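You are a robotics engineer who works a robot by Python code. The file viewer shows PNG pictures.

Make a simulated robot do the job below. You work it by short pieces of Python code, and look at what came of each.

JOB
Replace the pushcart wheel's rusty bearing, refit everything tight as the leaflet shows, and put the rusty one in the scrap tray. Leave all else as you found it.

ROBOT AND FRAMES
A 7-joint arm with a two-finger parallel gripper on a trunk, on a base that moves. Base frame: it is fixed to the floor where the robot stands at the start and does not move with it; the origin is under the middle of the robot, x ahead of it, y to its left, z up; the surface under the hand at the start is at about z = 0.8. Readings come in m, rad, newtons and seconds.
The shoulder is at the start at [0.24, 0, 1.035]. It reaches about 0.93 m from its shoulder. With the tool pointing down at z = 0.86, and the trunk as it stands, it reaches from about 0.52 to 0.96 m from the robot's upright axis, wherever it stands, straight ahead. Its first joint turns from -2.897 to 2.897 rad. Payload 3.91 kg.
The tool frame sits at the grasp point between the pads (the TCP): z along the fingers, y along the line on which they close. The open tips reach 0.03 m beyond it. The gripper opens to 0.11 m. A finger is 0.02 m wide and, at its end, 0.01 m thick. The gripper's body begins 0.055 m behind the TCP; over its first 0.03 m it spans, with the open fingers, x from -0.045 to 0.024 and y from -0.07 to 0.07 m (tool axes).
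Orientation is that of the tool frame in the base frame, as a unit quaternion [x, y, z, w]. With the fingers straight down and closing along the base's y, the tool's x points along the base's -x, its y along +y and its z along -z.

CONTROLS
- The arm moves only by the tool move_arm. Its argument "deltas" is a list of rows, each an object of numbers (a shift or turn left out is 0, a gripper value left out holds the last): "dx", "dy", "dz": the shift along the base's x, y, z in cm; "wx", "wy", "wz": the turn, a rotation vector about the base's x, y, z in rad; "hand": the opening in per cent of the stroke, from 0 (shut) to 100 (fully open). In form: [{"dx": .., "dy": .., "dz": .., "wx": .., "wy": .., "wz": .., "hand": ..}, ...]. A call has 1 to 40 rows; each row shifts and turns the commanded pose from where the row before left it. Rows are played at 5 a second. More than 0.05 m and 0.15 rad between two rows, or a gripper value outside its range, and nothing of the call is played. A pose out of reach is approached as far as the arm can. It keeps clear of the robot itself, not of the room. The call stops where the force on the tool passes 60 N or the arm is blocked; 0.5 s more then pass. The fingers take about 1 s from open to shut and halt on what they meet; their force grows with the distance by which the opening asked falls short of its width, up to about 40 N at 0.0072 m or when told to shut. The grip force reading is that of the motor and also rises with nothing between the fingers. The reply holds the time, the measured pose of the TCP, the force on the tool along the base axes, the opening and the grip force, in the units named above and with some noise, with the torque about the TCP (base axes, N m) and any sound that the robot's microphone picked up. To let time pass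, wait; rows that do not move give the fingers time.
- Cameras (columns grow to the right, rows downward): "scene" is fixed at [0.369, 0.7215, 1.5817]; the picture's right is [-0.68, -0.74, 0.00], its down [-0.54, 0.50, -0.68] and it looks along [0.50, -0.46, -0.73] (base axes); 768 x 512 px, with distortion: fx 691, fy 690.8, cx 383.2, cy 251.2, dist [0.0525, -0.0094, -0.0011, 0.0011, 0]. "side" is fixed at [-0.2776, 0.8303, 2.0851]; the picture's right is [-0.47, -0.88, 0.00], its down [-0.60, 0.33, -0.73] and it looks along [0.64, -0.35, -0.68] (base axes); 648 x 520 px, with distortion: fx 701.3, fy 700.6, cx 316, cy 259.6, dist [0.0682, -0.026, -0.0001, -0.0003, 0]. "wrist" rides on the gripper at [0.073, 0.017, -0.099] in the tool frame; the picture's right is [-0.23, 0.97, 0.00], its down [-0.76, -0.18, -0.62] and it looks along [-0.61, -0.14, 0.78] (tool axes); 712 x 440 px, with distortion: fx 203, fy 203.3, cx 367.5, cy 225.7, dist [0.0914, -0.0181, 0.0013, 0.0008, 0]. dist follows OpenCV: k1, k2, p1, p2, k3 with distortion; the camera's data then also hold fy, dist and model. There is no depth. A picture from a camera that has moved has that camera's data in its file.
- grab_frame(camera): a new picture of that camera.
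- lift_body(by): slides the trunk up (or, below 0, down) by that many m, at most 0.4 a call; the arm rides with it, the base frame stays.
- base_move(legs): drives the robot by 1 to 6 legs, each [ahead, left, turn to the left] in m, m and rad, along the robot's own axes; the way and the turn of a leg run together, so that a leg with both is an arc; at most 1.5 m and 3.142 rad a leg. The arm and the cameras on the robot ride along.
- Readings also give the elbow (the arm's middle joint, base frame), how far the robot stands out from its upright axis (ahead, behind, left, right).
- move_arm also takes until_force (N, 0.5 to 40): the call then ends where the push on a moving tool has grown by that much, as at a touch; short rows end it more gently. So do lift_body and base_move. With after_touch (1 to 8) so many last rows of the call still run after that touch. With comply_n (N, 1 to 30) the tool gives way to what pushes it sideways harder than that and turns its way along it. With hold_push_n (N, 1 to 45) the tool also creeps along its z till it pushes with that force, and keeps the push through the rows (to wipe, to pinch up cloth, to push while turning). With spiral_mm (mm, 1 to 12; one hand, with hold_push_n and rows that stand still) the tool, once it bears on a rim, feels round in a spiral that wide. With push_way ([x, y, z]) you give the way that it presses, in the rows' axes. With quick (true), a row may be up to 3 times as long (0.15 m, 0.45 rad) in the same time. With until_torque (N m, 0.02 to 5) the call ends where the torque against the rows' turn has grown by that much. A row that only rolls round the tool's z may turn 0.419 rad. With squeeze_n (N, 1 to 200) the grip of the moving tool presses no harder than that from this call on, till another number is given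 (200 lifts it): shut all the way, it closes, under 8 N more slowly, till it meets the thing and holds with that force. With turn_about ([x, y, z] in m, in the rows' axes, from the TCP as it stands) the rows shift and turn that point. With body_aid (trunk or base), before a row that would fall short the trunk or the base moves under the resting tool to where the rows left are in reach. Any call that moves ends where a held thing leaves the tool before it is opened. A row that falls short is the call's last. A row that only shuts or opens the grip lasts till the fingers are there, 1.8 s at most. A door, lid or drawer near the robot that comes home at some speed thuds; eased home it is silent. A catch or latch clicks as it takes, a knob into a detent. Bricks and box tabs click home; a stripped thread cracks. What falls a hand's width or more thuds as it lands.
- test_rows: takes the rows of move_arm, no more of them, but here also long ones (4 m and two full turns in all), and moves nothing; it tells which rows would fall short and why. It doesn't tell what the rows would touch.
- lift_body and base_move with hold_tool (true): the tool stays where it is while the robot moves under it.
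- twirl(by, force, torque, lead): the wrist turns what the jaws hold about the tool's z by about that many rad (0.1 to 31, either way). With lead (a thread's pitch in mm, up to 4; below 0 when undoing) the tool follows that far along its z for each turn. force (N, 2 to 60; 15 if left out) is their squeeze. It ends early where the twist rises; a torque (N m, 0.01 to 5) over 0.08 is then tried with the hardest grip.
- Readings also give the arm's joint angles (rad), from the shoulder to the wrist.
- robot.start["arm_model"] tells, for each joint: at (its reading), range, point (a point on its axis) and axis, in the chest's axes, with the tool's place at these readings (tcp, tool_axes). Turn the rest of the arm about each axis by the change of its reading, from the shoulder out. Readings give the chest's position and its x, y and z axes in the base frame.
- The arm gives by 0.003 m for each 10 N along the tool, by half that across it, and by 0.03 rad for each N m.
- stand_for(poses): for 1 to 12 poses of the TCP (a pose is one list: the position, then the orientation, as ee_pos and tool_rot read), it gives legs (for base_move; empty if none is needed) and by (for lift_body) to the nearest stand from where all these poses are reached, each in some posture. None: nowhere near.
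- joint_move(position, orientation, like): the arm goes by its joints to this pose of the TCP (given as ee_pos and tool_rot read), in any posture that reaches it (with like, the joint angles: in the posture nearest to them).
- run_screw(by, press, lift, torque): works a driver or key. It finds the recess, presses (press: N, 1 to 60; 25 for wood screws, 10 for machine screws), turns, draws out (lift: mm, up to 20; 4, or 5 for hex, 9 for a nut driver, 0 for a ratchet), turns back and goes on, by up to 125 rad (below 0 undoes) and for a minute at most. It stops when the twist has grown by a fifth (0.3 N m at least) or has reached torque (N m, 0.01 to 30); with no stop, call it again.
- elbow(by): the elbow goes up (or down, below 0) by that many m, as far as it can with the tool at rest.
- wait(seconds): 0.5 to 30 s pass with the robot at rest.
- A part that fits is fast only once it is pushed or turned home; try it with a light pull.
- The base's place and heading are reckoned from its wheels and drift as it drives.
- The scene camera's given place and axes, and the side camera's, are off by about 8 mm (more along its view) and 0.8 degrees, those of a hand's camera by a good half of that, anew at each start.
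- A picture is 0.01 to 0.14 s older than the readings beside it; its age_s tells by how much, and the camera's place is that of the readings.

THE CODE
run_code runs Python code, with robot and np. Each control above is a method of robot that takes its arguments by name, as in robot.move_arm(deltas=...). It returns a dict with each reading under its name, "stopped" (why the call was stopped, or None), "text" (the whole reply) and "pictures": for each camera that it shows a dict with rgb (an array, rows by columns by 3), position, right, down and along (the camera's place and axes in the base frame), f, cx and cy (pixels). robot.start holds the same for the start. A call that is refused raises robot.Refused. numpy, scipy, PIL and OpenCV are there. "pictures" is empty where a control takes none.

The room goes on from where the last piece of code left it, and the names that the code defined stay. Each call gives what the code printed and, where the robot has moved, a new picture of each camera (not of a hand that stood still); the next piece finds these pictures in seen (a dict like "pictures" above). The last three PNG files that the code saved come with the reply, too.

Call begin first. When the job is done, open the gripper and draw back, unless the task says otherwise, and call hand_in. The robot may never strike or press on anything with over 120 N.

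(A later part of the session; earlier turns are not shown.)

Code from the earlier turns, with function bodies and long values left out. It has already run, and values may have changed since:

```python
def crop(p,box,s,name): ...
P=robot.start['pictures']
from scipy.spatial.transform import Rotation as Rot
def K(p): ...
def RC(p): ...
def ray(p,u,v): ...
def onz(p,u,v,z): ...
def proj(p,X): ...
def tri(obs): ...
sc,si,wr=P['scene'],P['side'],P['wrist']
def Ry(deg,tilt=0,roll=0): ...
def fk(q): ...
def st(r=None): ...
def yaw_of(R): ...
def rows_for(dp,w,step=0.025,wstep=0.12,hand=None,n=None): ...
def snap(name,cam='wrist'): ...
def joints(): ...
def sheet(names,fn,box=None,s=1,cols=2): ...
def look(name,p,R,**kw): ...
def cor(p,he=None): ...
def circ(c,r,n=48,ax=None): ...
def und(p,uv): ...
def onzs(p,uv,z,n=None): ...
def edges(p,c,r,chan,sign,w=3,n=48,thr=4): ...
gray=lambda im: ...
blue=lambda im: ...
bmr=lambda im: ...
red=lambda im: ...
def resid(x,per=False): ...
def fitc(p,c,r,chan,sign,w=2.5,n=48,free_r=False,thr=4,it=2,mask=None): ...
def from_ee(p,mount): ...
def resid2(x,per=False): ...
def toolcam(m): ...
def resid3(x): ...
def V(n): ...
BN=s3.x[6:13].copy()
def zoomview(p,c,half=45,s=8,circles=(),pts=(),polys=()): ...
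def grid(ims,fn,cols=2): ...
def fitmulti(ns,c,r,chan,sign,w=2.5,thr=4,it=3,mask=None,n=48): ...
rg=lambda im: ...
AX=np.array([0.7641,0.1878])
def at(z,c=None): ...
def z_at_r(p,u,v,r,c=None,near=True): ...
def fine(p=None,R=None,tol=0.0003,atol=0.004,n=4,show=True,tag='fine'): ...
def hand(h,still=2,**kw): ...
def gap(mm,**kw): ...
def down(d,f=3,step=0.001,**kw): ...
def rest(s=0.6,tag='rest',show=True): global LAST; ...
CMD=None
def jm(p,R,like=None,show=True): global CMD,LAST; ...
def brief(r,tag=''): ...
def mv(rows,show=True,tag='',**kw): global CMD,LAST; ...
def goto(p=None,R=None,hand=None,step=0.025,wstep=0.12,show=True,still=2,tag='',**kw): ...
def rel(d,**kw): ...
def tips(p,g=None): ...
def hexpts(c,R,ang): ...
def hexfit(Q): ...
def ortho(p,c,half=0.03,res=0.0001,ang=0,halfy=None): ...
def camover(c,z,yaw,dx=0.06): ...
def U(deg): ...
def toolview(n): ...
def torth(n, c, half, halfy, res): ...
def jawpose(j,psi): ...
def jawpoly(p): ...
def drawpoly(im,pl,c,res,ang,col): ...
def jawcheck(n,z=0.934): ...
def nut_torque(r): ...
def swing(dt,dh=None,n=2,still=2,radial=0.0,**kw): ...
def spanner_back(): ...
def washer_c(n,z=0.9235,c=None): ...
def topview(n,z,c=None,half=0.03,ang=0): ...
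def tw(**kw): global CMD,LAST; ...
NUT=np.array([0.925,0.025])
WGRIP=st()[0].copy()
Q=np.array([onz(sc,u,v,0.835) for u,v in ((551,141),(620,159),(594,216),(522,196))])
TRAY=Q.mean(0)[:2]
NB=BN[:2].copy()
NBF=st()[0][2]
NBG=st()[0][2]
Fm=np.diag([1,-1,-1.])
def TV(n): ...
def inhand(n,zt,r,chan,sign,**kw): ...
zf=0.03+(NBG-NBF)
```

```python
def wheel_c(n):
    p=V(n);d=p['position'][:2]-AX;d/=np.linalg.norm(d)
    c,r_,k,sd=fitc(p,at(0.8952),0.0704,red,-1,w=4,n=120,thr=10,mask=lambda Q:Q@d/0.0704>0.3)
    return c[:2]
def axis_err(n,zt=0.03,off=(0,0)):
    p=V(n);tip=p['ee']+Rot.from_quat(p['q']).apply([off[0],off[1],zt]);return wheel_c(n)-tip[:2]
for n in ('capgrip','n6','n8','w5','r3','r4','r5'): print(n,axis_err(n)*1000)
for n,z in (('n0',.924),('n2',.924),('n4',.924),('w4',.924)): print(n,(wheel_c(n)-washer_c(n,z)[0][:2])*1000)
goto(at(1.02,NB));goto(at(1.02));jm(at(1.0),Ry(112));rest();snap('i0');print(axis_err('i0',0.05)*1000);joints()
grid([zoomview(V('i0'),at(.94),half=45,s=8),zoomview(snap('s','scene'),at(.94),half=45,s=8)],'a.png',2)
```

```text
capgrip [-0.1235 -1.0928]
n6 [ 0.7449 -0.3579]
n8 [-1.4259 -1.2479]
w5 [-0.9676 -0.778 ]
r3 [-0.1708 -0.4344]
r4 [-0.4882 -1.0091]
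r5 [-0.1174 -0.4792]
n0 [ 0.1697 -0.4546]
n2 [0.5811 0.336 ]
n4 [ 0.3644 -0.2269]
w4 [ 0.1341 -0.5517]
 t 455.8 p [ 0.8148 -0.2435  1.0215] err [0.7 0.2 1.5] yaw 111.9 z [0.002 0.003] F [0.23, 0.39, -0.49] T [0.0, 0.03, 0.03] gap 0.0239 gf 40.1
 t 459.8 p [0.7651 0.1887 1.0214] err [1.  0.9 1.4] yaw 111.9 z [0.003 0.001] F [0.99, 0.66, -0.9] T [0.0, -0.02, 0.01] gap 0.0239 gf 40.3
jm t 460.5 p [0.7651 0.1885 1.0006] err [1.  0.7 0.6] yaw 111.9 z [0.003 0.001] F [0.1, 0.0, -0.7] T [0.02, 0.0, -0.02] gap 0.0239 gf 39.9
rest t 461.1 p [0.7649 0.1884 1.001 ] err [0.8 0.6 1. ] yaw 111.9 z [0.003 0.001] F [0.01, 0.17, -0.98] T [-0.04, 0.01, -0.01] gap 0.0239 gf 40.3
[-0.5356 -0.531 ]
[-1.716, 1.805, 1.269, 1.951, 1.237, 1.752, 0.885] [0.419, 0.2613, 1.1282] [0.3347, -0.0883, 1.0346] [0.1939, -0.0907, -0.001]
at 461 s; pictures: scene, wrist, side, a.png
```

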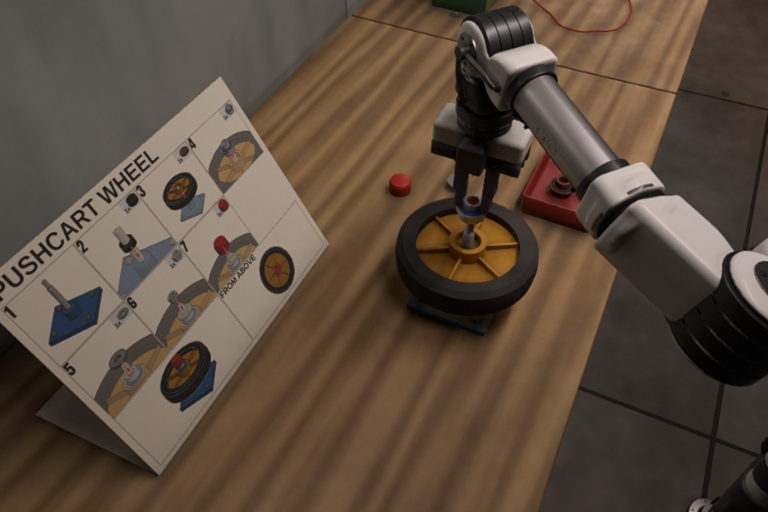

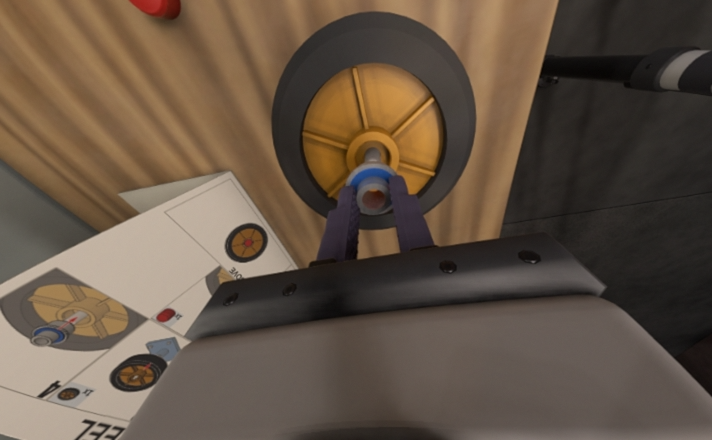

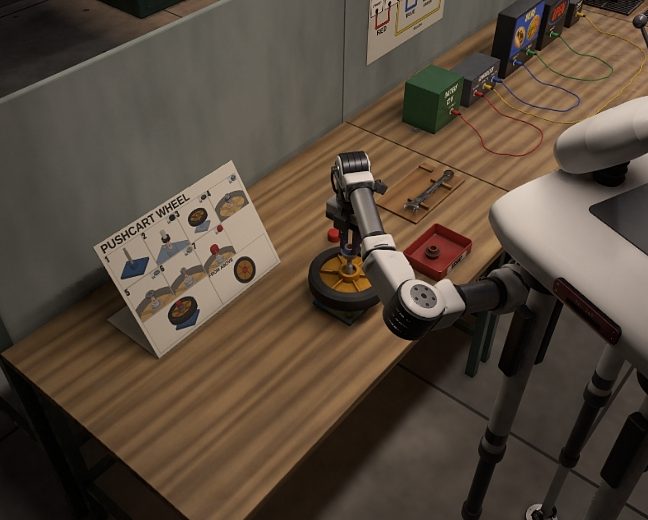

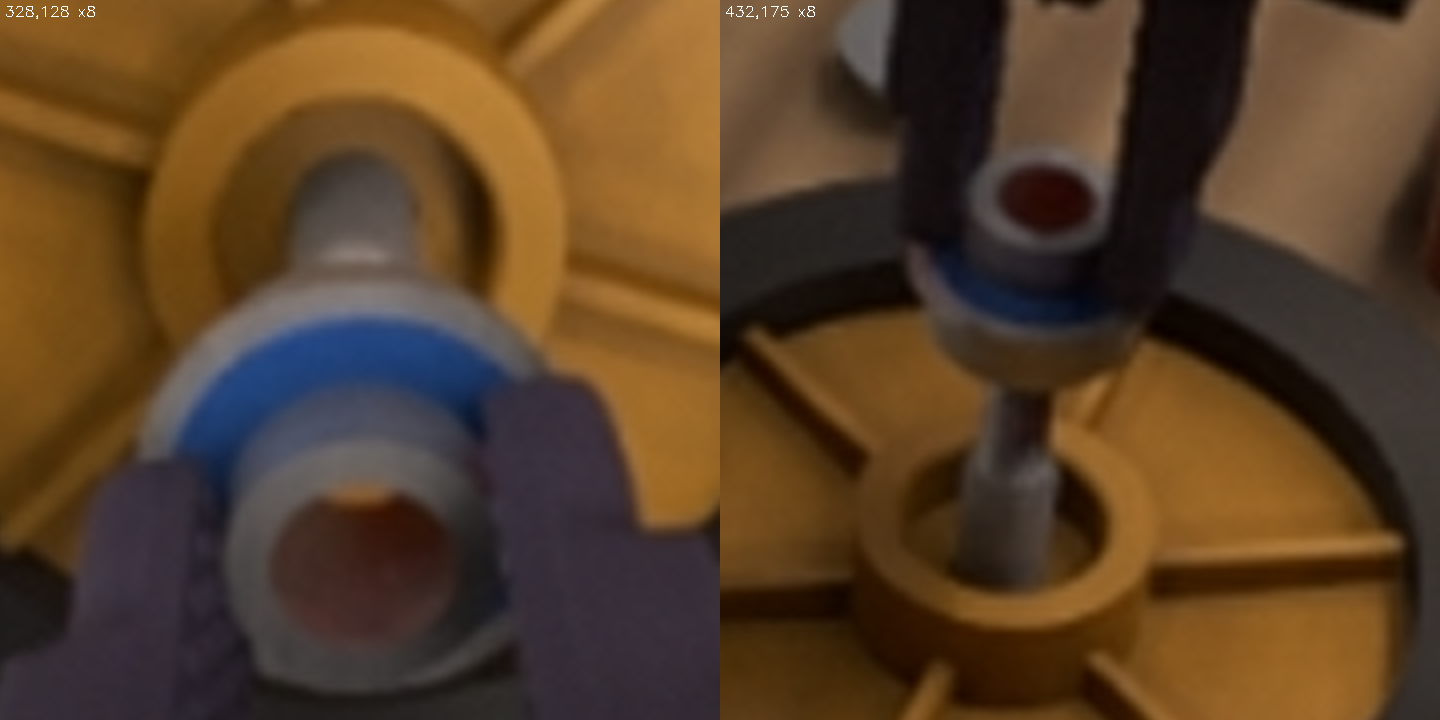

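```python
r=down(0.028,f=4,step=0.0015);rest();snap('i1');print(axis_err('i1',0.05)*1000)
if not r['stopped']:
    r=down(0.034,f=5,step=0.001);rest();snap('i2');print(axis_err('i2',0.05)*1000)
grid([zoomview(snap('t'),at(.92),half=45,s=8),zoomview(snap('s','scene'),at(.93),half=45,s=8)],'a.png',2)
```

```text
t 465.3 p [0.7631 0.1875 0.971 ] err [-1.  -0.3 -1. ] yaw 111.9 z [0.003 0.001] F [-0.4, 0.8, -0.6] T [0.0, -0.01, -0.01] gap 0.0239 gf 39.8
rest t 465.9 p [0.7631 0.1875 0.9711] err [-1.  -0.3 -0.9] yaw 111.9 z [0.003 0.001] F [0.29, 0.0, -1.29] T [-0.01, -0.01, -0.01] gap 0.0239 gf 39.8
[-0.2696 -0.5875]
 t 473.5 p [0.7637 0.1878 0.9407] err [-0.4  0.   0. ] yaw 111.9 z [0.003 0.001] F [-0.3, 0.6, -0.1] T [0.02, -0.02, 0.01] gap 0.0239 gf 40.0
   >> stopped in row 34: the force on the tool changed by as much as was asked; the commanded pose now lies on the row's line, as far along as the tool got
rest t 474.1 p [0.7637 0.1878 0.9407] err [-0.4  0.   0. ] yaw 111.9 z [0.003 0.001] F [0.28, -0.05, 0.01] T [0.03, 0.01, 0.0] gap 0.0239 gf 40.0
[-0.484  -0.4466]
at 474 s; pictures: scene, wrist, side, a.png
```

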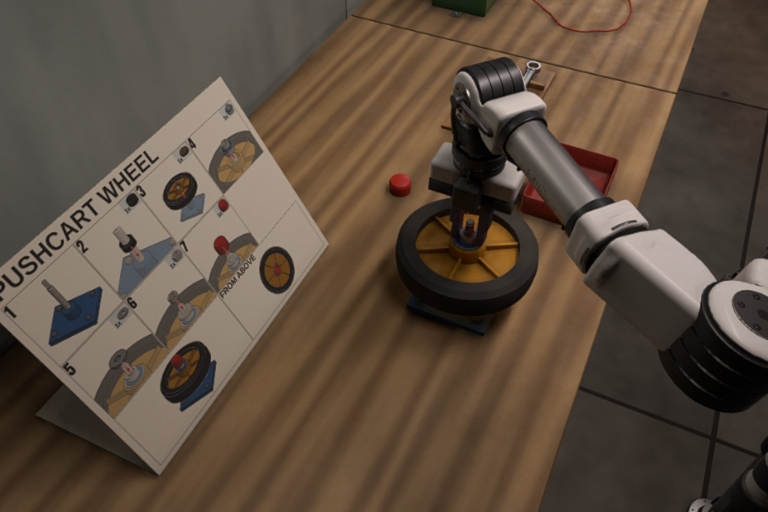

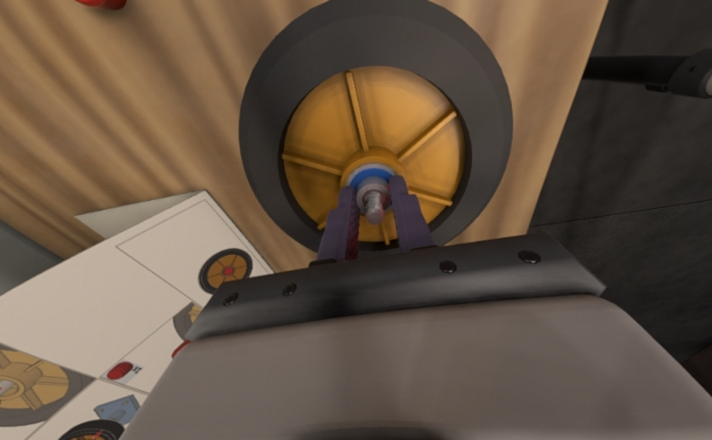

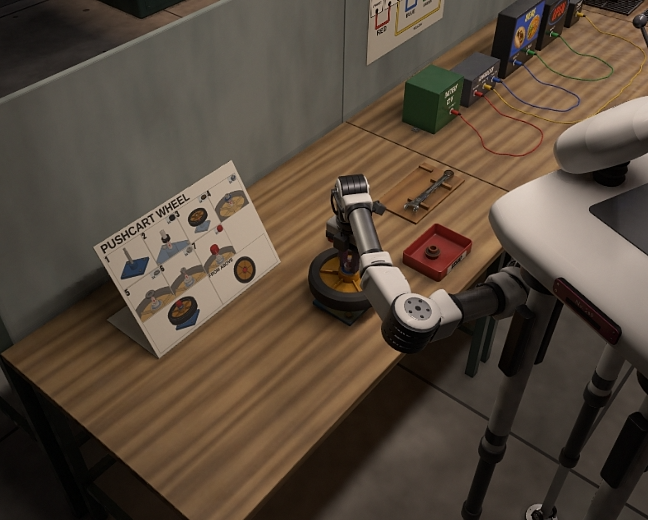

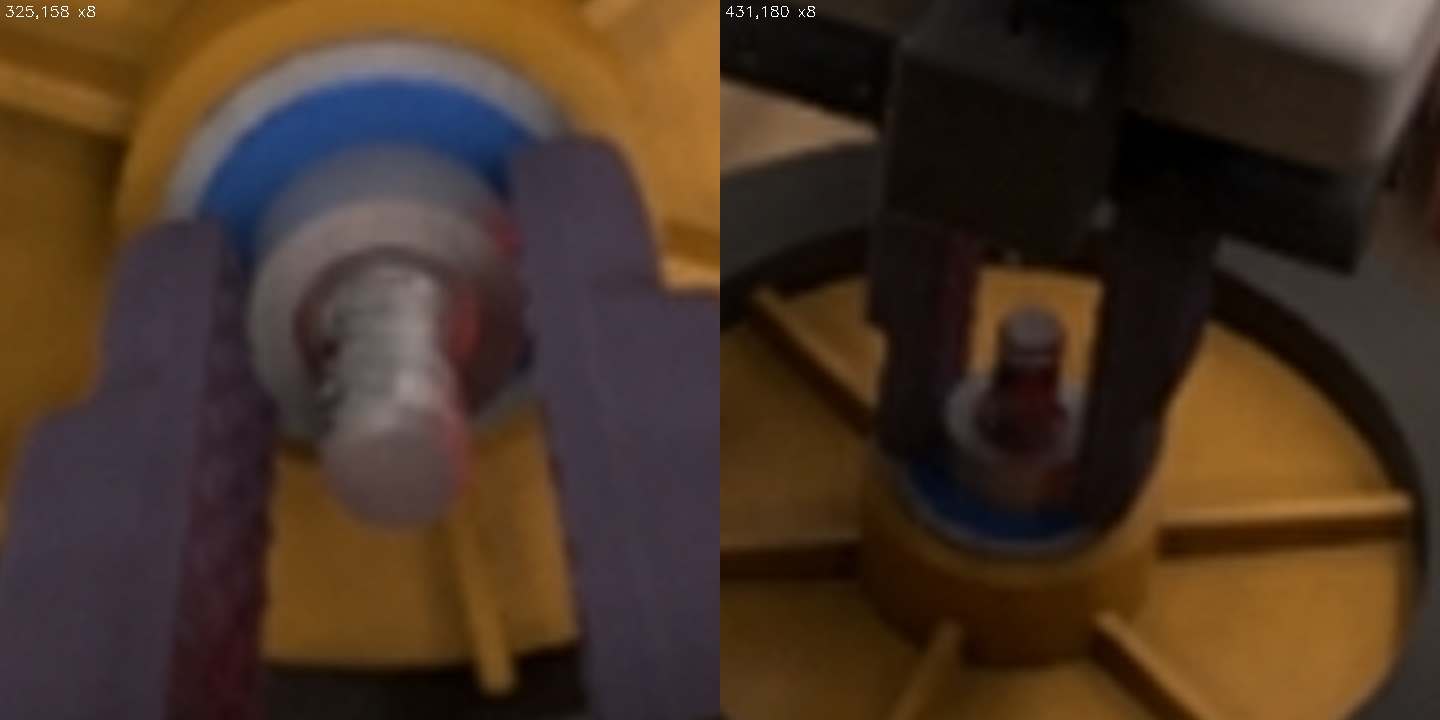

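```python
down(0.008,f=15,step=0.0006);rest()
gap(34);goto(at(0.985),step=0.01);snap('i3')
goto(at(1.01));goto(at(1.01,NUT),hand=44);goto(at(0.88,NUT));jm(at(0.86,NUT),Ry(112));rest();snap('wa0')
c=washer_c('wa0',0.8138,NUT);print(c, st()[0])
grid([zoomview(V('r0'),at(.92),half=45,s=7),zoomview(V('i3'),at(.92),half=45,s=7),zoomview(V('wa0'),at(.81,NUT),half=45,s=7)],'a.png',3)
```

```text
t 477.3 p [0.7645 0.1888 0.9396] err [0.4 1.  0. ] yaw 111.9 z [0. 0.] F [-2.5, -0.6, -0.5] T [-0.03, 0.01, 0.01] gap 0.0239 gf 40.3
   >> stopped in row 13: the force on the tool changed by as much as was asked; the commanded pose now lies on the row's line, as far along as the tool got
rest t 477.9 p [0.7645 0.1888 0.9396] err [0.4 1.  0. ] yaw 111.9 z [0. 0.] F [-1.53, -0.42, -0.33] T [-0.02, 0.02, 0.0] gap 0.0239 gf 40.2
 t 479.0 p [0.7647 0.1879 0.9399] err [0.6 0.1 0.3] yaw 111.9 z [0. 0.] F [-0.68, 0.17, 0.36] T [-0.02, -0.02, -0.01] gap 0.0341 gf 0.1
 t 480.6 p [0.765  0.1879 0.984 ] err [ 0.9  0.1 -1. ] yaw 111.9 z [0. 0.] F [0.4, 0.16, 0.14] T [0.01, -0.02, 0.0] gap 0.0341 gf 0.0
 t 481.5 p [0.7634 0.187  1.0099] err [-0.7 -0.8 -0.1] yaw 111.9 z [0. 0.] F [-0.46, -0.26, 0.41] T [0.01, 0.04, 0.02] gap 0.0341 gf 0.1
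 t 484.0 p [0.9258 0.0242 1.0094] err [ 0.8 -0.8 -0.6] yaw 112.0 z [-0.002  0.001] F [0.41, -0.04, 0.07] T [0.02, 0.0, 0.01] gap 0.0482 gf 0.1
 t 485.8 p [0.9267 0.0238 0.879 ] err [ 1.7 -1.2 -1. ] yaw 111.9 z [0.001 0.002] F [-0.37, 0.53, -0.49] T [-0.02, 0.0, -0.02] gap 0.0482 gf 0.2
jm t 486.5 p [0.9242 0.0242 0.859 ] err [-0.8 -0.8 -1. ] yaw 112.0 z [0.001 0.002] F [-0.6, -0.4, 0.8] T [-0.02, -0.01, -0.01] gap 0.0482 gf 0.1
rest t 487.1 p [0.9244 0.0242 0.8587] err [-0.6 -0.8 -1.3] yaw 111.9 z [0. 0.] F [-0.02, 0.26, -0.09] T [-0.02, -0.03, -0.02] gap 0.0482 gf 0.2
(array([0.9236, 0.0235, 0.8138]), 0.0182, 45, 0.38) [0.9244 0.0242 0.8587]
at 487 s; pictures: scene, wrist, side, a.png
```

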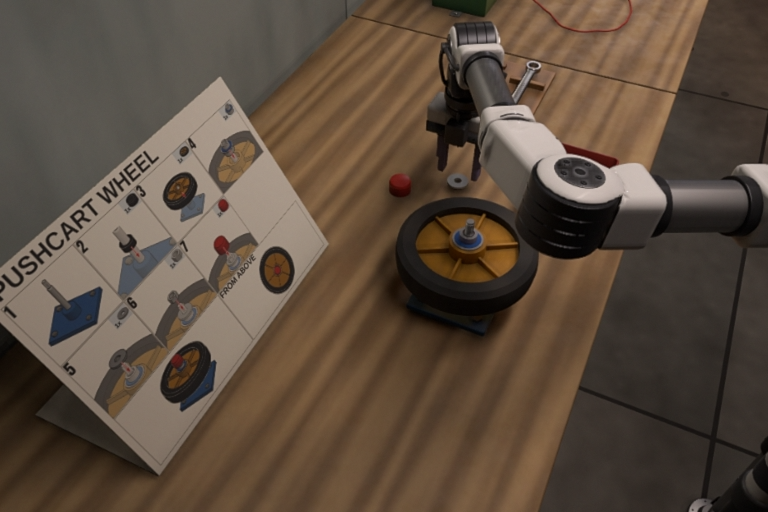

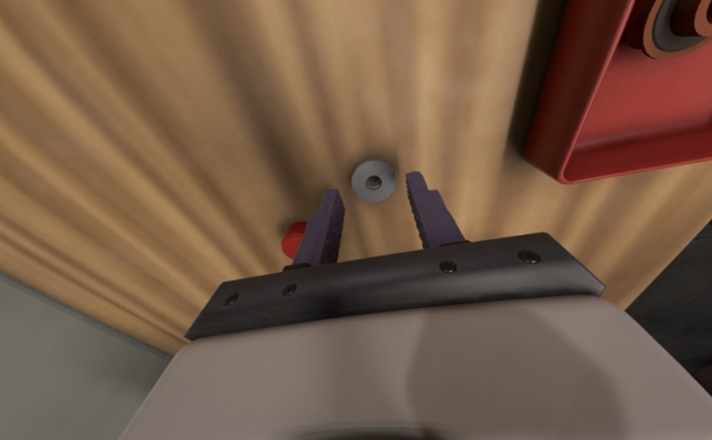

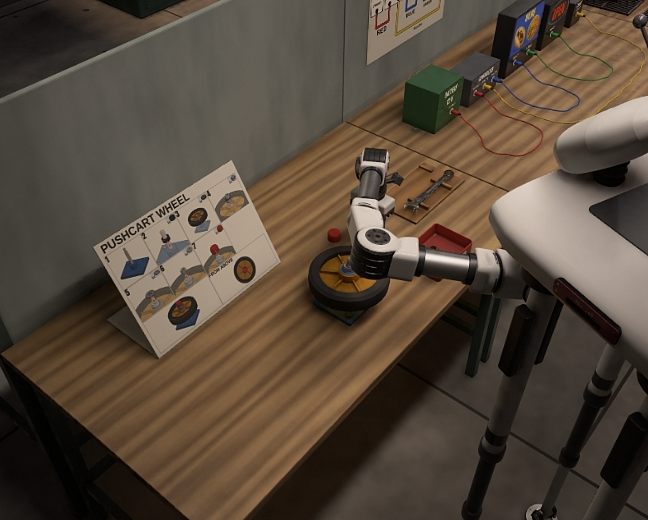

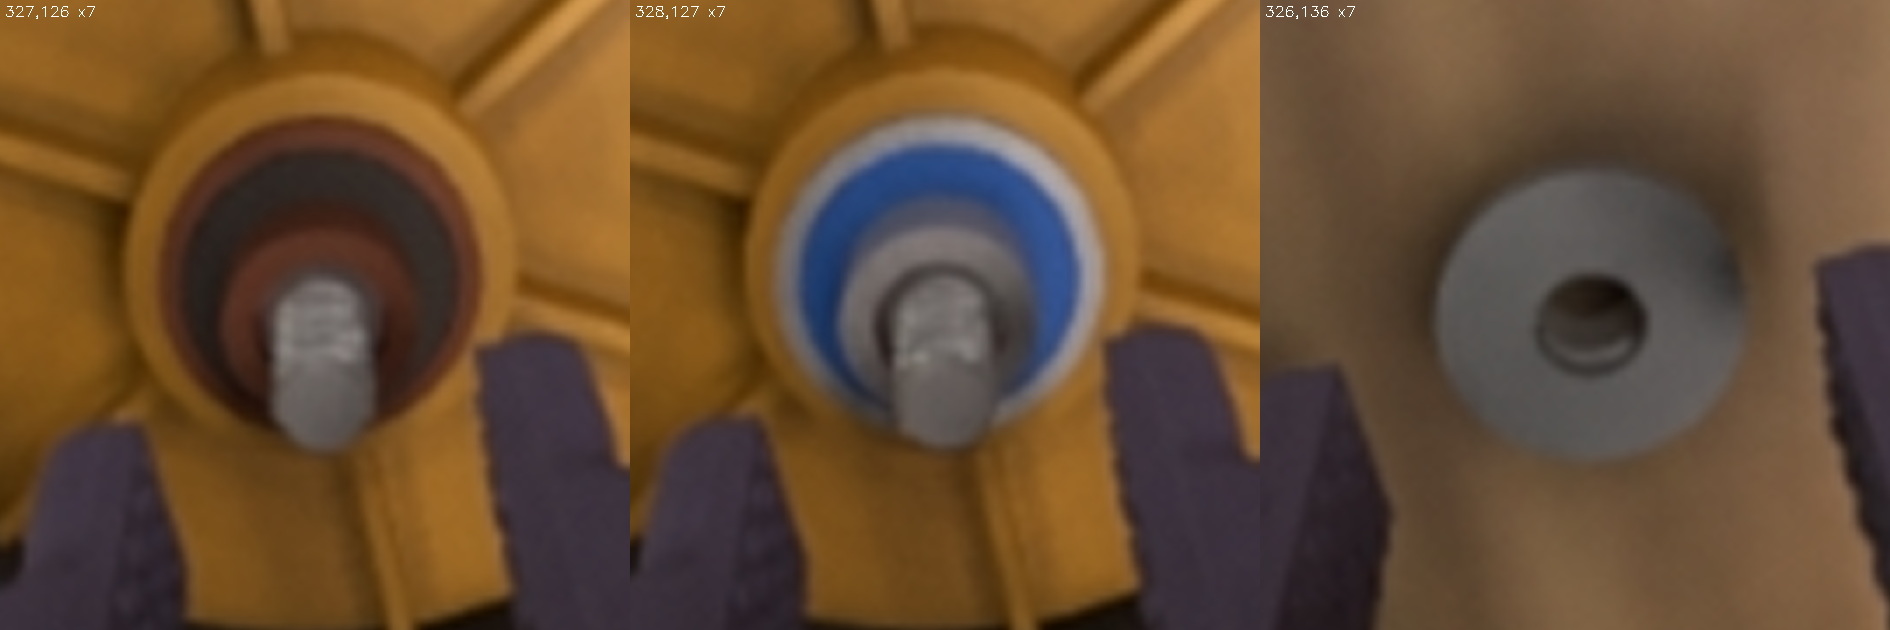

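```python
rel([-0.0008,-0.0007,0]);goto([CMD[0][0],CMD[0][1],0.8385],step=0.005);snap('wa1')
c=washer_c('wa1',0.8138,NUT);print(c,(c[0]-st()[0])*1000)
hand(0,still=3,squeeze_n=18);WG=st()[0][2];snap('wa2')
rel([0,0,0.03],step=0.005);snap('wa3')
zt=WG-0.8138
for n in ('wa2','wa3'): print(n,inhand(n,zt,0.0182,blue,-1,mask=lambda Q:abs(Q[:,0])>0.007),inhand(n,zt,0.0066,bmr,1,free_r=True,thr=2))
print('w5',inhand('w5',WGRIP[2]-0.924,0.0182,blue,-1,mask=lambda Q:abs(Q[:,0])>0.007))
goto(at(1.01,NUT));goto(at(1.01));jm(at(0.978),Ry(112));rest();snap('wa4');print(axis_err('wa4',0.03)*1000);joints()
grid([zoomview(TV(n),[0,0,-0.025],half=40,s=8) for n in ('wa3','wa4')]+[zoomview(snap('s','scene'),at(.94),half=40,s=8)],'a.png',3)
```

```text
t 487.8 p [0.9244 0.0231 0.8609] err [ 0.2 -1.2  0.9] yaw 111.9 z [0. 0.] F [0.12, 0.08, -0.15] T [-0.02, 0.03, 0.01] gap 0.0482 gf 0.0
 t 489.3 p [0.9248 0.0241 0.8389] err [ 0.6 -0.2  0.4] yaw 111.9 z [0.001 0.002] F [0.22, 0.13, 0.05] T [-0.03, 0.01, 0.0] gap 0.0482 gf 0.1
(array([0.925 , 0.0248, 0.8138]), 0.0182, 47, 0.29) [  0.1534   0.7265 -25.1   ]
 t 491.3 p [0.9248 0.0241 0.8389] err [ 0.6 -0.2  0.4] yaw 111.9 z [0.001 0.002] F [0.18, -0.11, 0.11] T [0.01, 0.01, -0.01] gap 0.0351 gf 15.3
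 t 493.2 p [0.9249 0.0251 0.8693] err [0.7 0.8 0.8] yaw 111.9 z [0. 0.] F [0.29, 0.24, 0.22] T [0.04, 0.0, 0.03] gap 0.0351 gf 14.5
wa2 (array([-0.4044,  0.582 , 25.1   ]), 18.2, 34, 0.3) (array([-1.2257,  0.0159, 25.1   ]), np.float64(5.99), 20, 0.05)
wa3 (array([ 0.121 ,  1.2466, 25.1   ]), 18.2, 17, 0.23) (array([-0.2086,  0.135 , 25.1   ]), np.float64(5.84), 48, 0.26)
w5 (array([ 0.8963,  0.2661, 24.6   ]), 18.2, 29, 0.23)
 t 494.9 p [0.9261 0.0259 1.0098] err [ 1.1  0.9 -0.2] yaw 111.9 z [0.001 0.002] F [-0.29, -0.09, 0.42] T [-0.01, 0.03, 0.01] gap 0.0351 gf 15.0
 t 497.4 p [0.7643 0.1866 1.01  ] err [ 0.2 -1.2 -0. ] yaw 111.9 z [0.001 0.002] F [-0.33, 0.0, 0.1] T [-0.04, -0.01, 0.0] gap 0.0351 gf 15.4
jm t 498.2 p [0.7644 0.1871 0.9777] err [ 0.3 -0.7 -0.3] yaw 111.9 z [0. 0.] F [0.0, 0.4, 0.0] T [0.0, 0.01, -0.01] gap 0.0351 gf 15.1
rest t 498.8 p [0.7643 0.1871 0.978 ] err [ 0.2 -0.7  0. ] yaw 111.9 z [0. 0.] F [0.18, -0.1, 0.11] T [0.01, 0.01, 0.0] gap 0.0351 gf 15.1
[-0.7755 -0.2481]
[-1.719, 1.777, 1.307, 1.977, 1.274, 1.724, 0.878] [0.4164, 0.2663, 1.1156] [0.3347, -0.0883, 1.0346] [0.1939, -0.0907, -0.001]
at 499 s; pictures: scene, wrist, side, a.png
```

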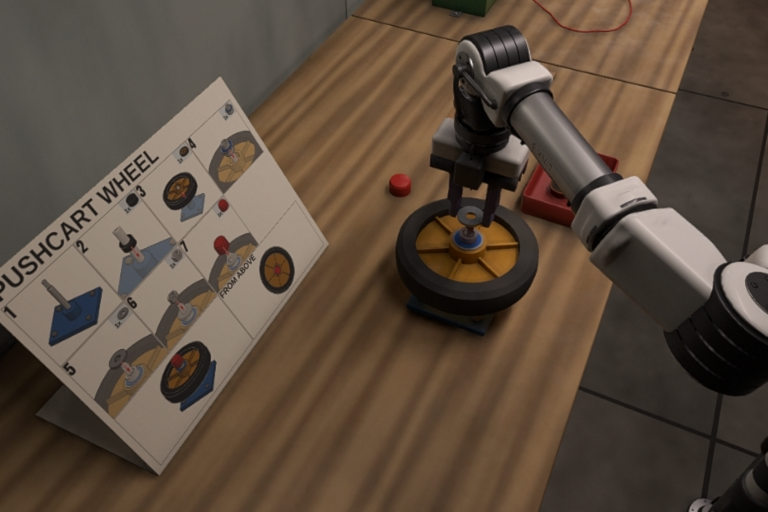

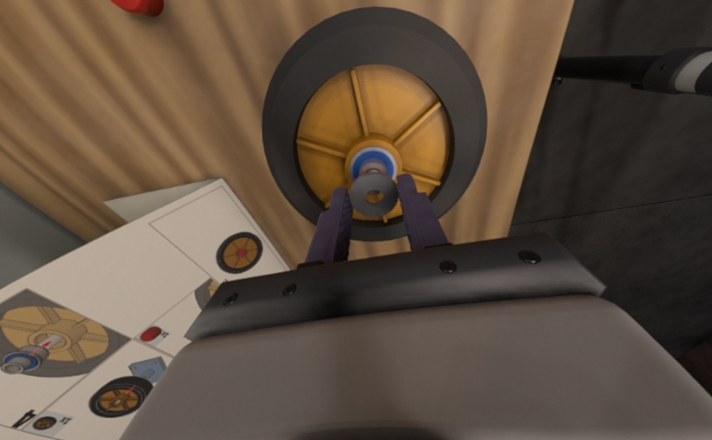

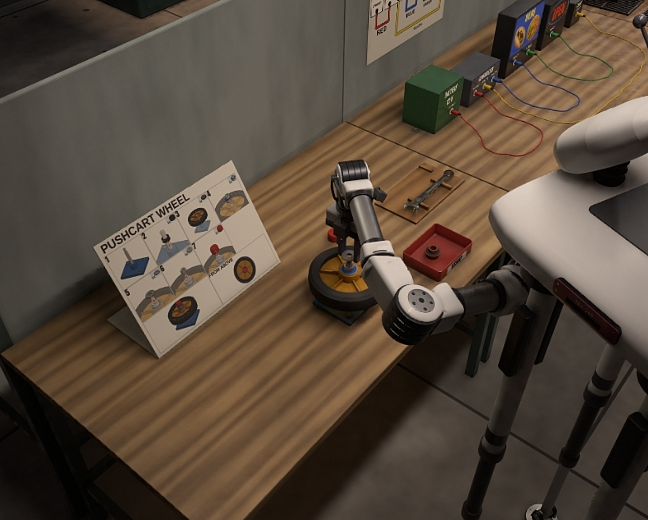

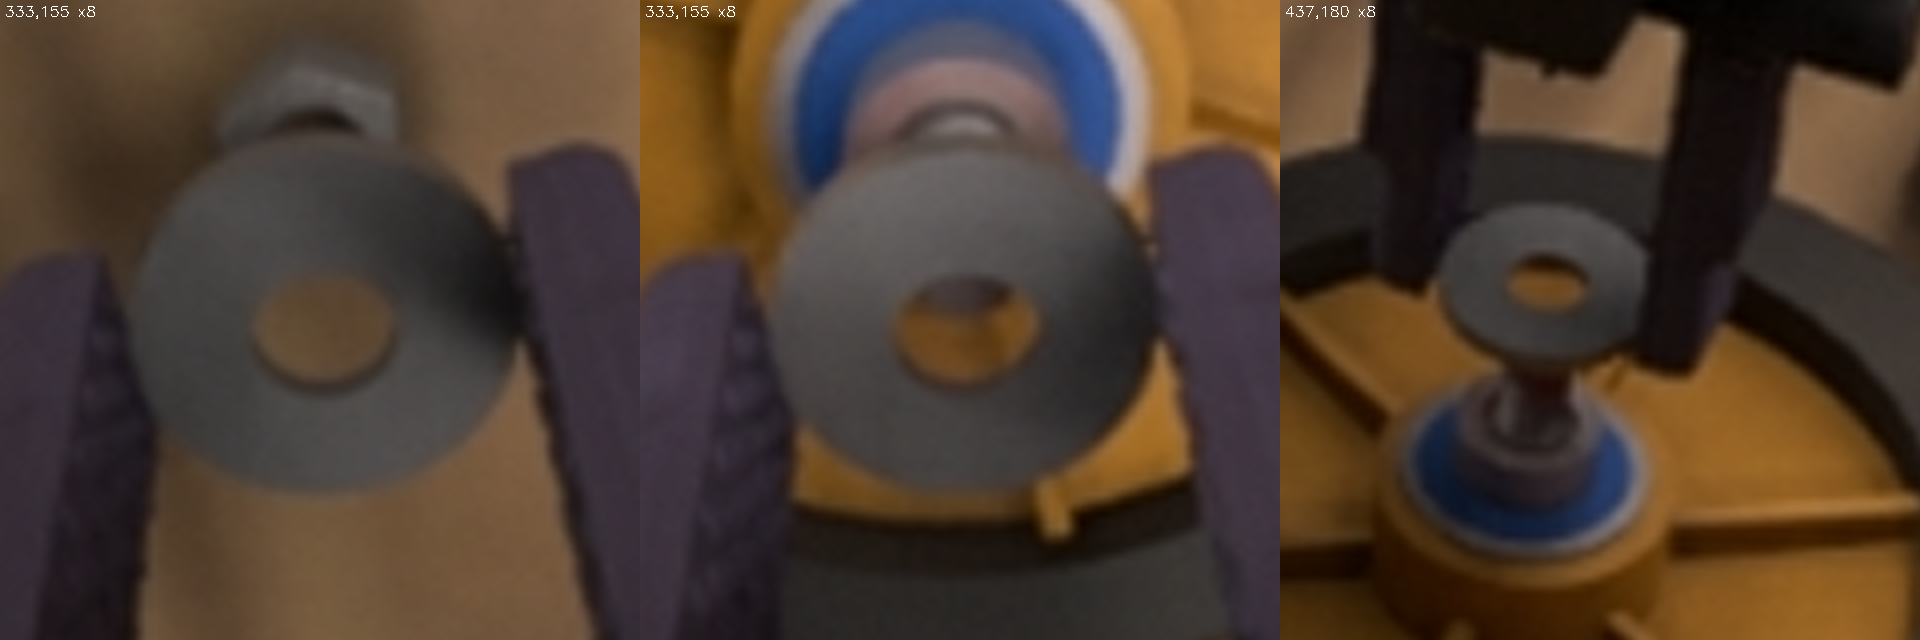

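```python
rel([-0.0003,0.0003,0])
r=down(0.014,f=2.5,step=0.0007);rest();snap('wa5');print(axis_err('wa5',0.03)*1000)
if not r['stopped']:
    r=down(0.021,f=3,step=0.001);rest();snap('wa6')
grid([zoomview(TV('wa5'),[0,0,-0.025],half=40,s=8),zoomview(snap('t'),at(.925),half=40,s=8),zoomview(snap('s','scene'),at(.94),half=40,s=8)],'a.png',3)
```

```text
t 499.5 p [0.765  0.1865 0.979 ] err [ 1.2 -1.6  1. ] yaw 111.9 z [0.001 0.002] F [0.23, -0.15, -0.58] T [-0.01, -0.01, -0.02] gap 0.0351 gf 15.9
 t 503.8 p [0.7647 0.1884 0.9653] err [0.9 0.3 1.3] yaw 111.9 z [0. 0.] F [-0.2, -0.3, -0.3] T [-0.01, 0.0, -0.01] gap 0.0351 gf 14.9
rest t 504.4 p [0.7647 0.1884 0.9653] err [0.9 0.3 1.3] yaw 111.9 z [0. 0.] F [0.49, -1.19, -0.39] T [-0.03, -0.02, 0.0] gap 0.0351 gf 15.4
[-0.4552 -0.5805]
 t 508.5 p [0.7639 0.1883 0.9492] err [0.1 0.2 0. ] yaw 111.9 z [0. 0.] F [0.8, -0.3, 0.8] T [-0.03, -0.02, -0.02] gap 0.0351 gf 14.9
   >> stopped in row 18: the force on the tool changed by as much as was asked; the commanded pose now lies on the row's line, as far along as the tool got
rest t 509.1 p [0.7639 0.1883 0.9492] err [0.1 0.2 0. ] yaw 111.9 z [0. 0.] F [-0.07, -0.07, 0.22] T [-0.01, -0.01, 0.0] gap 0.0351 gf 15.0
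at 509 s; pictures: scene, wrist, side, a.png
```

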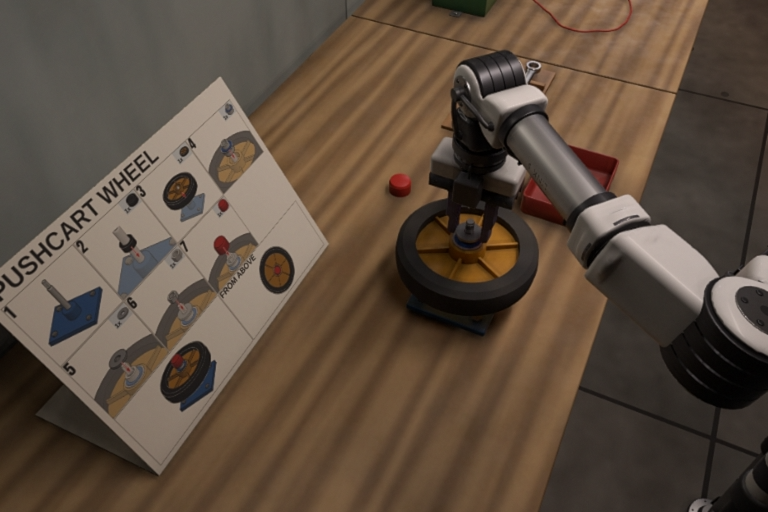

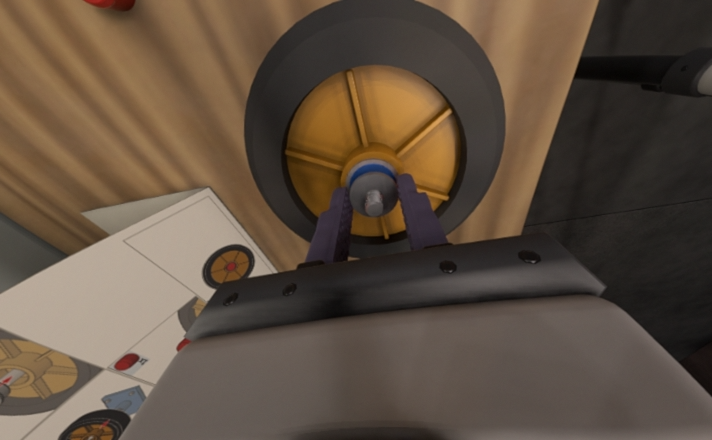

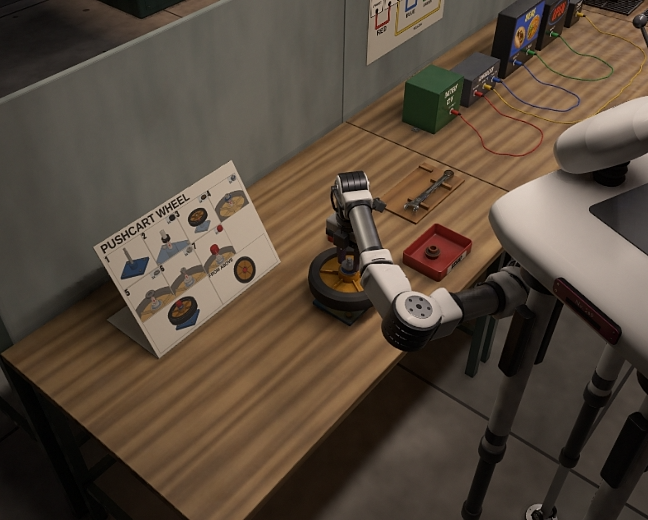

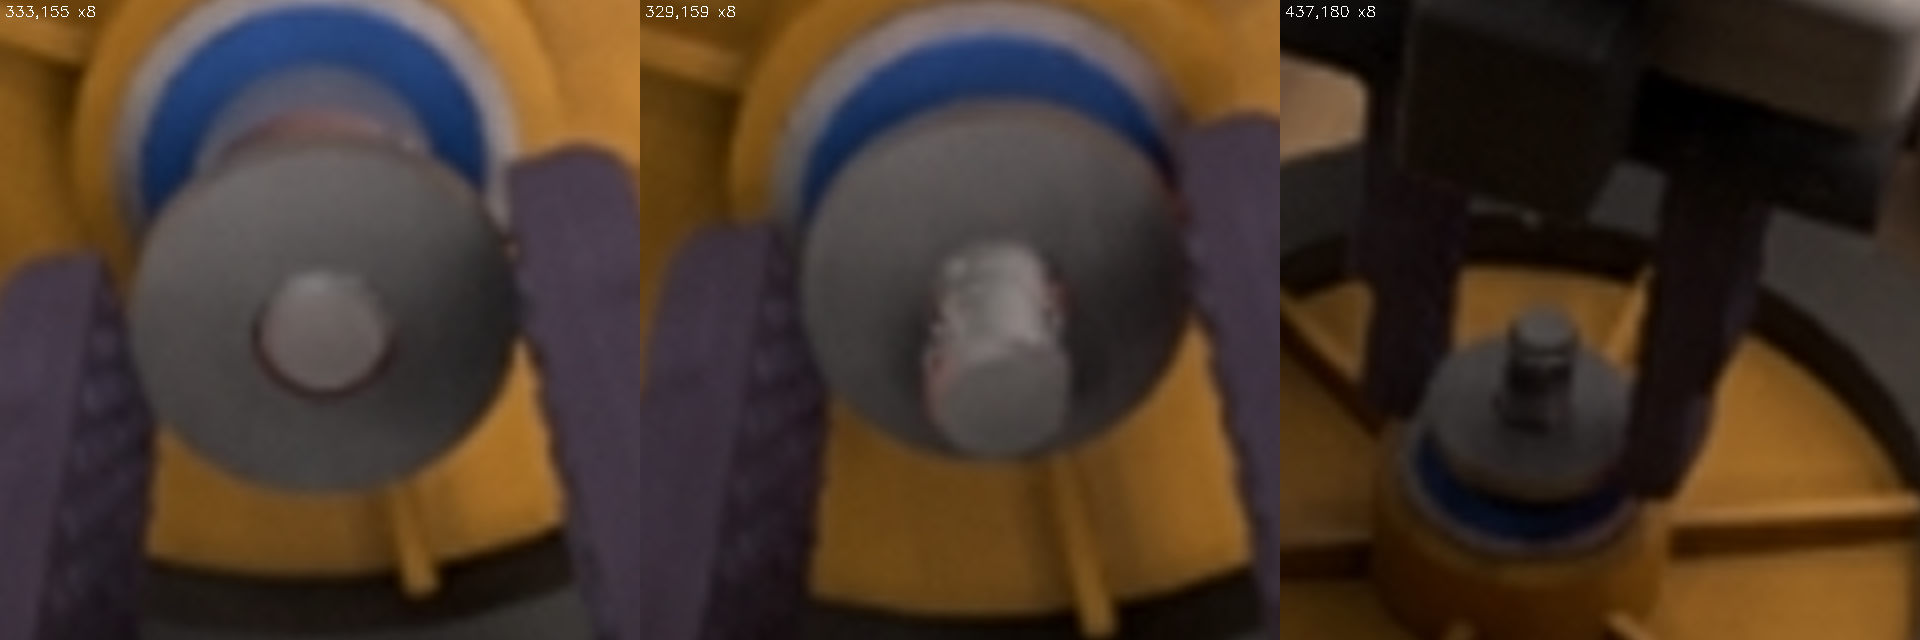

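```python
gap(48);goto(at(0.985),step=0.01);snap('wa7')
goto(at(1.01));goto(at(1.01,NUT),hand=28);goto(at(0.87,NUT));jm(at(0.85,NUT),Ry(112));rest();snap('nu0')
c=fitc(V('nu0'),at(0.811,NUT),0.0065,gray,1,free_r=True);print(c,(c[0]-st()[0])*1000)
im=topview('nu0',0.811,c[0][:2],ang=112);drawpoly(im,hexpts(c[0],.011,112)[[0,1,2,3,4,5,0]],c[0],.0001,112,(255,0,0))
grid([im,zoomview(V('wa7'),at(.92),half=50,s=6)],'a.png',2)
```

```text
t 510.1 p [0.7639 0.1882 0.9492] err [0.1 0.1 0. ] yaw 111.9 z [0. 0.] F [0.11, -0.11, 0.31] T [-0.01, 0.01, -0.01] gap 0.0485 gf 0.0
 t 511.4 p [0.7641 0.1878 0.9834] err [-0.  -0.  -1.6] yaw 111.9 z [0.001 0.002] F [-0.01, 0.3, 0.3] T [-0.03, 0.0, -0.03] gap 0.0485 gf 0.0
 t 512.1 p [0.7643 0.1873 1.0089] err [ 0.2 -0.5 -1.1] yaw 111.9 z [0.001 0.002] F [0.03, 0.09, 0.64] T [0.03, 0.0, 0.02] gap 0.0485 gf 0.0
 t 514.8 p [0.9248 0.0249 1.0081] err [-0.2 -0.1 -1.9] yaw 112.2 z [-0.004  0.001] F [0.26, -0.14, 0.1] T [-0.03, 0.03, -0.04] gap 0.0313 gf 0.1
 t 516.5 p [0.9249 0.0245 0.8698] err [-0.1 -0.5 -0.2] yaw 112.2 z [-0.004  0.001] F [0.0, -0.04, -0.57] T [0.0, 0.02, -0.05] gap 0.0313 gf 0.0
jm t 517.2 p [0.9247 0.0246 0.8516] err [-0.3 -0.4  1.6] yaw 112.2 z [-0.004  0.001] F [0.5, -0.5, -0.5] T [-0.02, 0.0, 0.0] gap 0.0313 gf 0.1
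rest t 517.8 p [0.9247 0.0246 0.852 ] err [-0.3 -0.4  2. ] yaw 112.2 z [-0.004  0.001] F [-0.14, -0.04, 0.26] T [-0.06, 0.02, -0.01] gap 0.0313 gf 0.0
(array([0.9244, 0.0242, 0.811 ]), np.float64(0.006145607004445809), 48, 0.09) [ -0.3061  -0.4283 -41.    ]
at 518 s; pictures: scene, wrist, side, a.png
```

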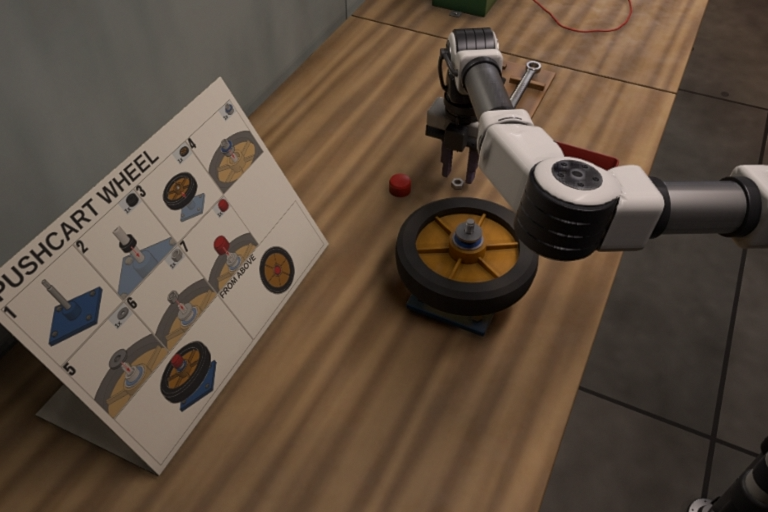

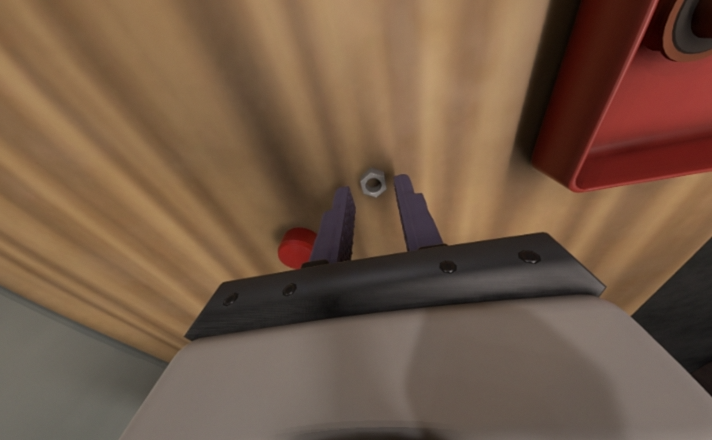

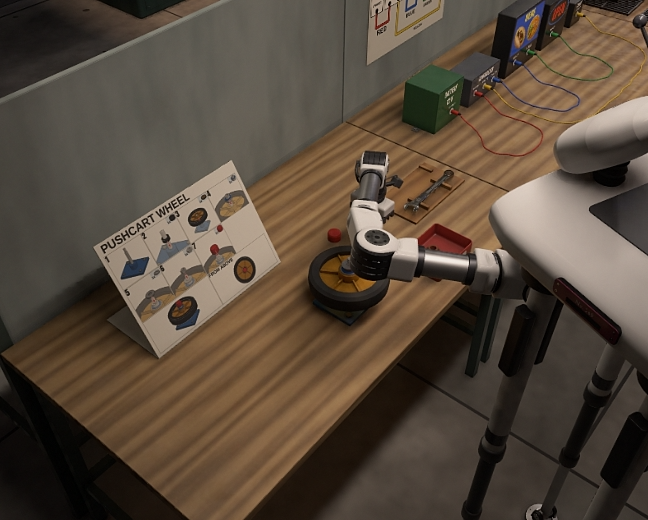

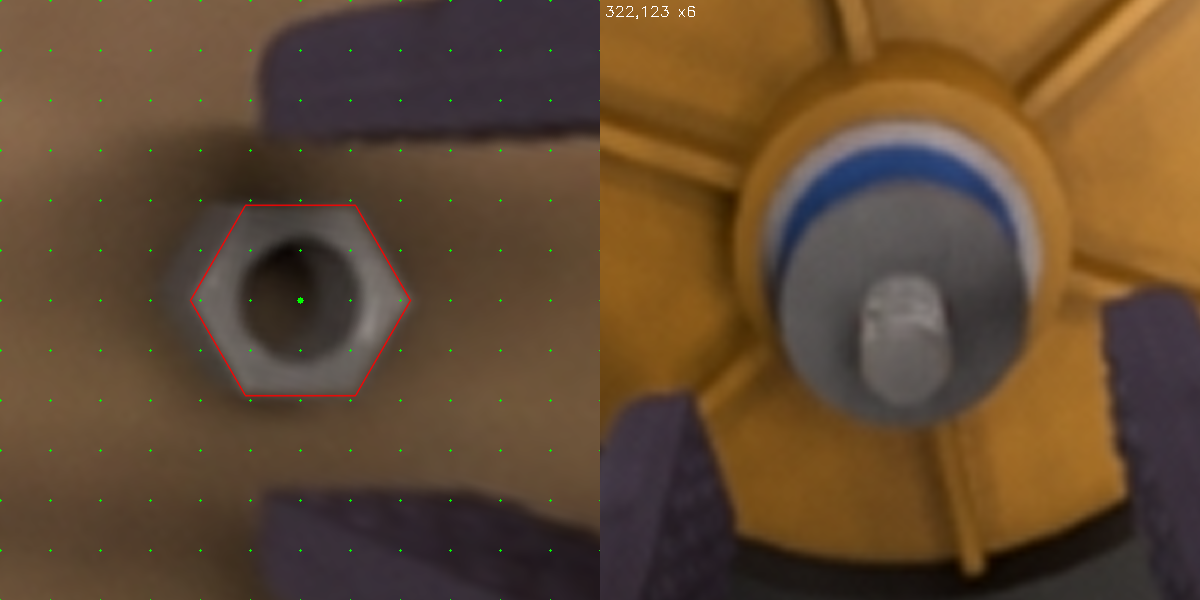

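```python
goto([CMD[0][0]-0.0003,CMD[0][1]-0.0003,0.8325],step=0.003,until_force=3);snap('nu1')
c=fitc(V('nu1'),at(0.811,NUT),0.0062,gray,1,free_r=True);print(c,(c[0]-st()[0])*1000)
hand(0,still=3,squeeze_n=20);NG=st()[0][2];snap('nu2')
rel([0,0,0.03],step=0.005);snap('nu3')
zt=NG-0.811
for n in ('nu2','nu3'): print(n,inhand(n,zt,0.0062,gray,0,free_r=True,thr=2,w=2))
goto(at(1.01,NUT));goto(at(1.01));jm(at(0.982),Ry(112));rest();snap('nu4');print(axis_err('nu4',0.035)*1000);joints()
grid([zoomview(TV(n),[0,0,-0.025],half=40,s=8,circles=[([0,0,-zt],0.0062)]) for n in ('nu3','nu4')]+[zoomview(snap('s','scene'),at(.94),half=40,s=8)],'a.png',3)
```

```text
t 519.6 p [0.9244 0.0247 0.832 ] err [-0.3  0.  -0.5] yaw 112.2 z [-0.004  0.001] F [-0.04, -0.06, 0.08] T [0.02, 0.01, -0.01] gap 0.0313 gf 0.1
(array([0.9248, 0.0237, 0.811 ]), np.float64(0.006066833929924842), 48, 0.08) [  0.4067  -0.9782 -21.    ]
 t 521.4 p [0.9245 0.0247 0.8319] err [-0.2  0.  -0.6] yaw 112.2 z [-0.004  0.001] F [0.1, -0.12, 0.21] T [0.0, -0.02, -0.04] gap 0.0183 gf 19.2
 t 523.3 p [0.9248 0.0242 0.8622] err [ 0.1 -0.5 -0.3] yaw 112.2 z [-0.004  0.001] F [-0.42, -0.02, -0.21] T [0.01, -0.02, -0.01] gap 0.0183 gf 19.6
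nu2 (array([ 1.0981,  0.1442, 20.9   ]), np.float64(6.02), 48, 0.06)
nu3 (array([ 0.9633,  0.2251, 20.9   ]), np.float64(5.88), 45, 0.12)
 t 525.1 p [0.9252 0.0235 1.0107] err [ 0.2 -1.5  0.7] yaw 112.2 z [-0.004  0.001] F [0.02, -0.14, 0.48] T [0.02, 0.03, 0.02] gap 0.0183 gf 19.5
 t 527.6 p [0.7634 0.1875 1.0106] err [-0.7 -0.3  0.6] yaw 112.0 z [-0.003 -0.001] F [-0.4, -0.06, -0.18] T [-0.02, 0.02, -0.01] gap 0.0183 gf 19.4
jm t 528.3 p [0.7644 0.1875 0.9816] err [ 0.3 -0.3 -0.4] yaw 112.2 z [-0.002  0.001] F [0.5, 0.5, -0.1] T [0.02, 0.0, -0.01] gap 0.0183 gf 19.6
rest t 528.9 p [0.7643 0.1875 0.9819] err [ 0.2 -0.3 -0.1] yaw 112.2 z [-0.002  0.001] F [0.06, 0.16, 0.0] T [0.0, 0.0, 0.01] gap 0.0183 gf 19.7
[-1.0704 -0.1358]
[-1.717, 1.782, 1.3, 1.972, 1.265, 1.73, 0.876] [0.4161, 0.2609, 1.1192] [0.3347, -0.0883, 1.0346] [0.1939, -0.0907, -0.001]
at 529 s; pictures: scene, wrist, side, a.png
```

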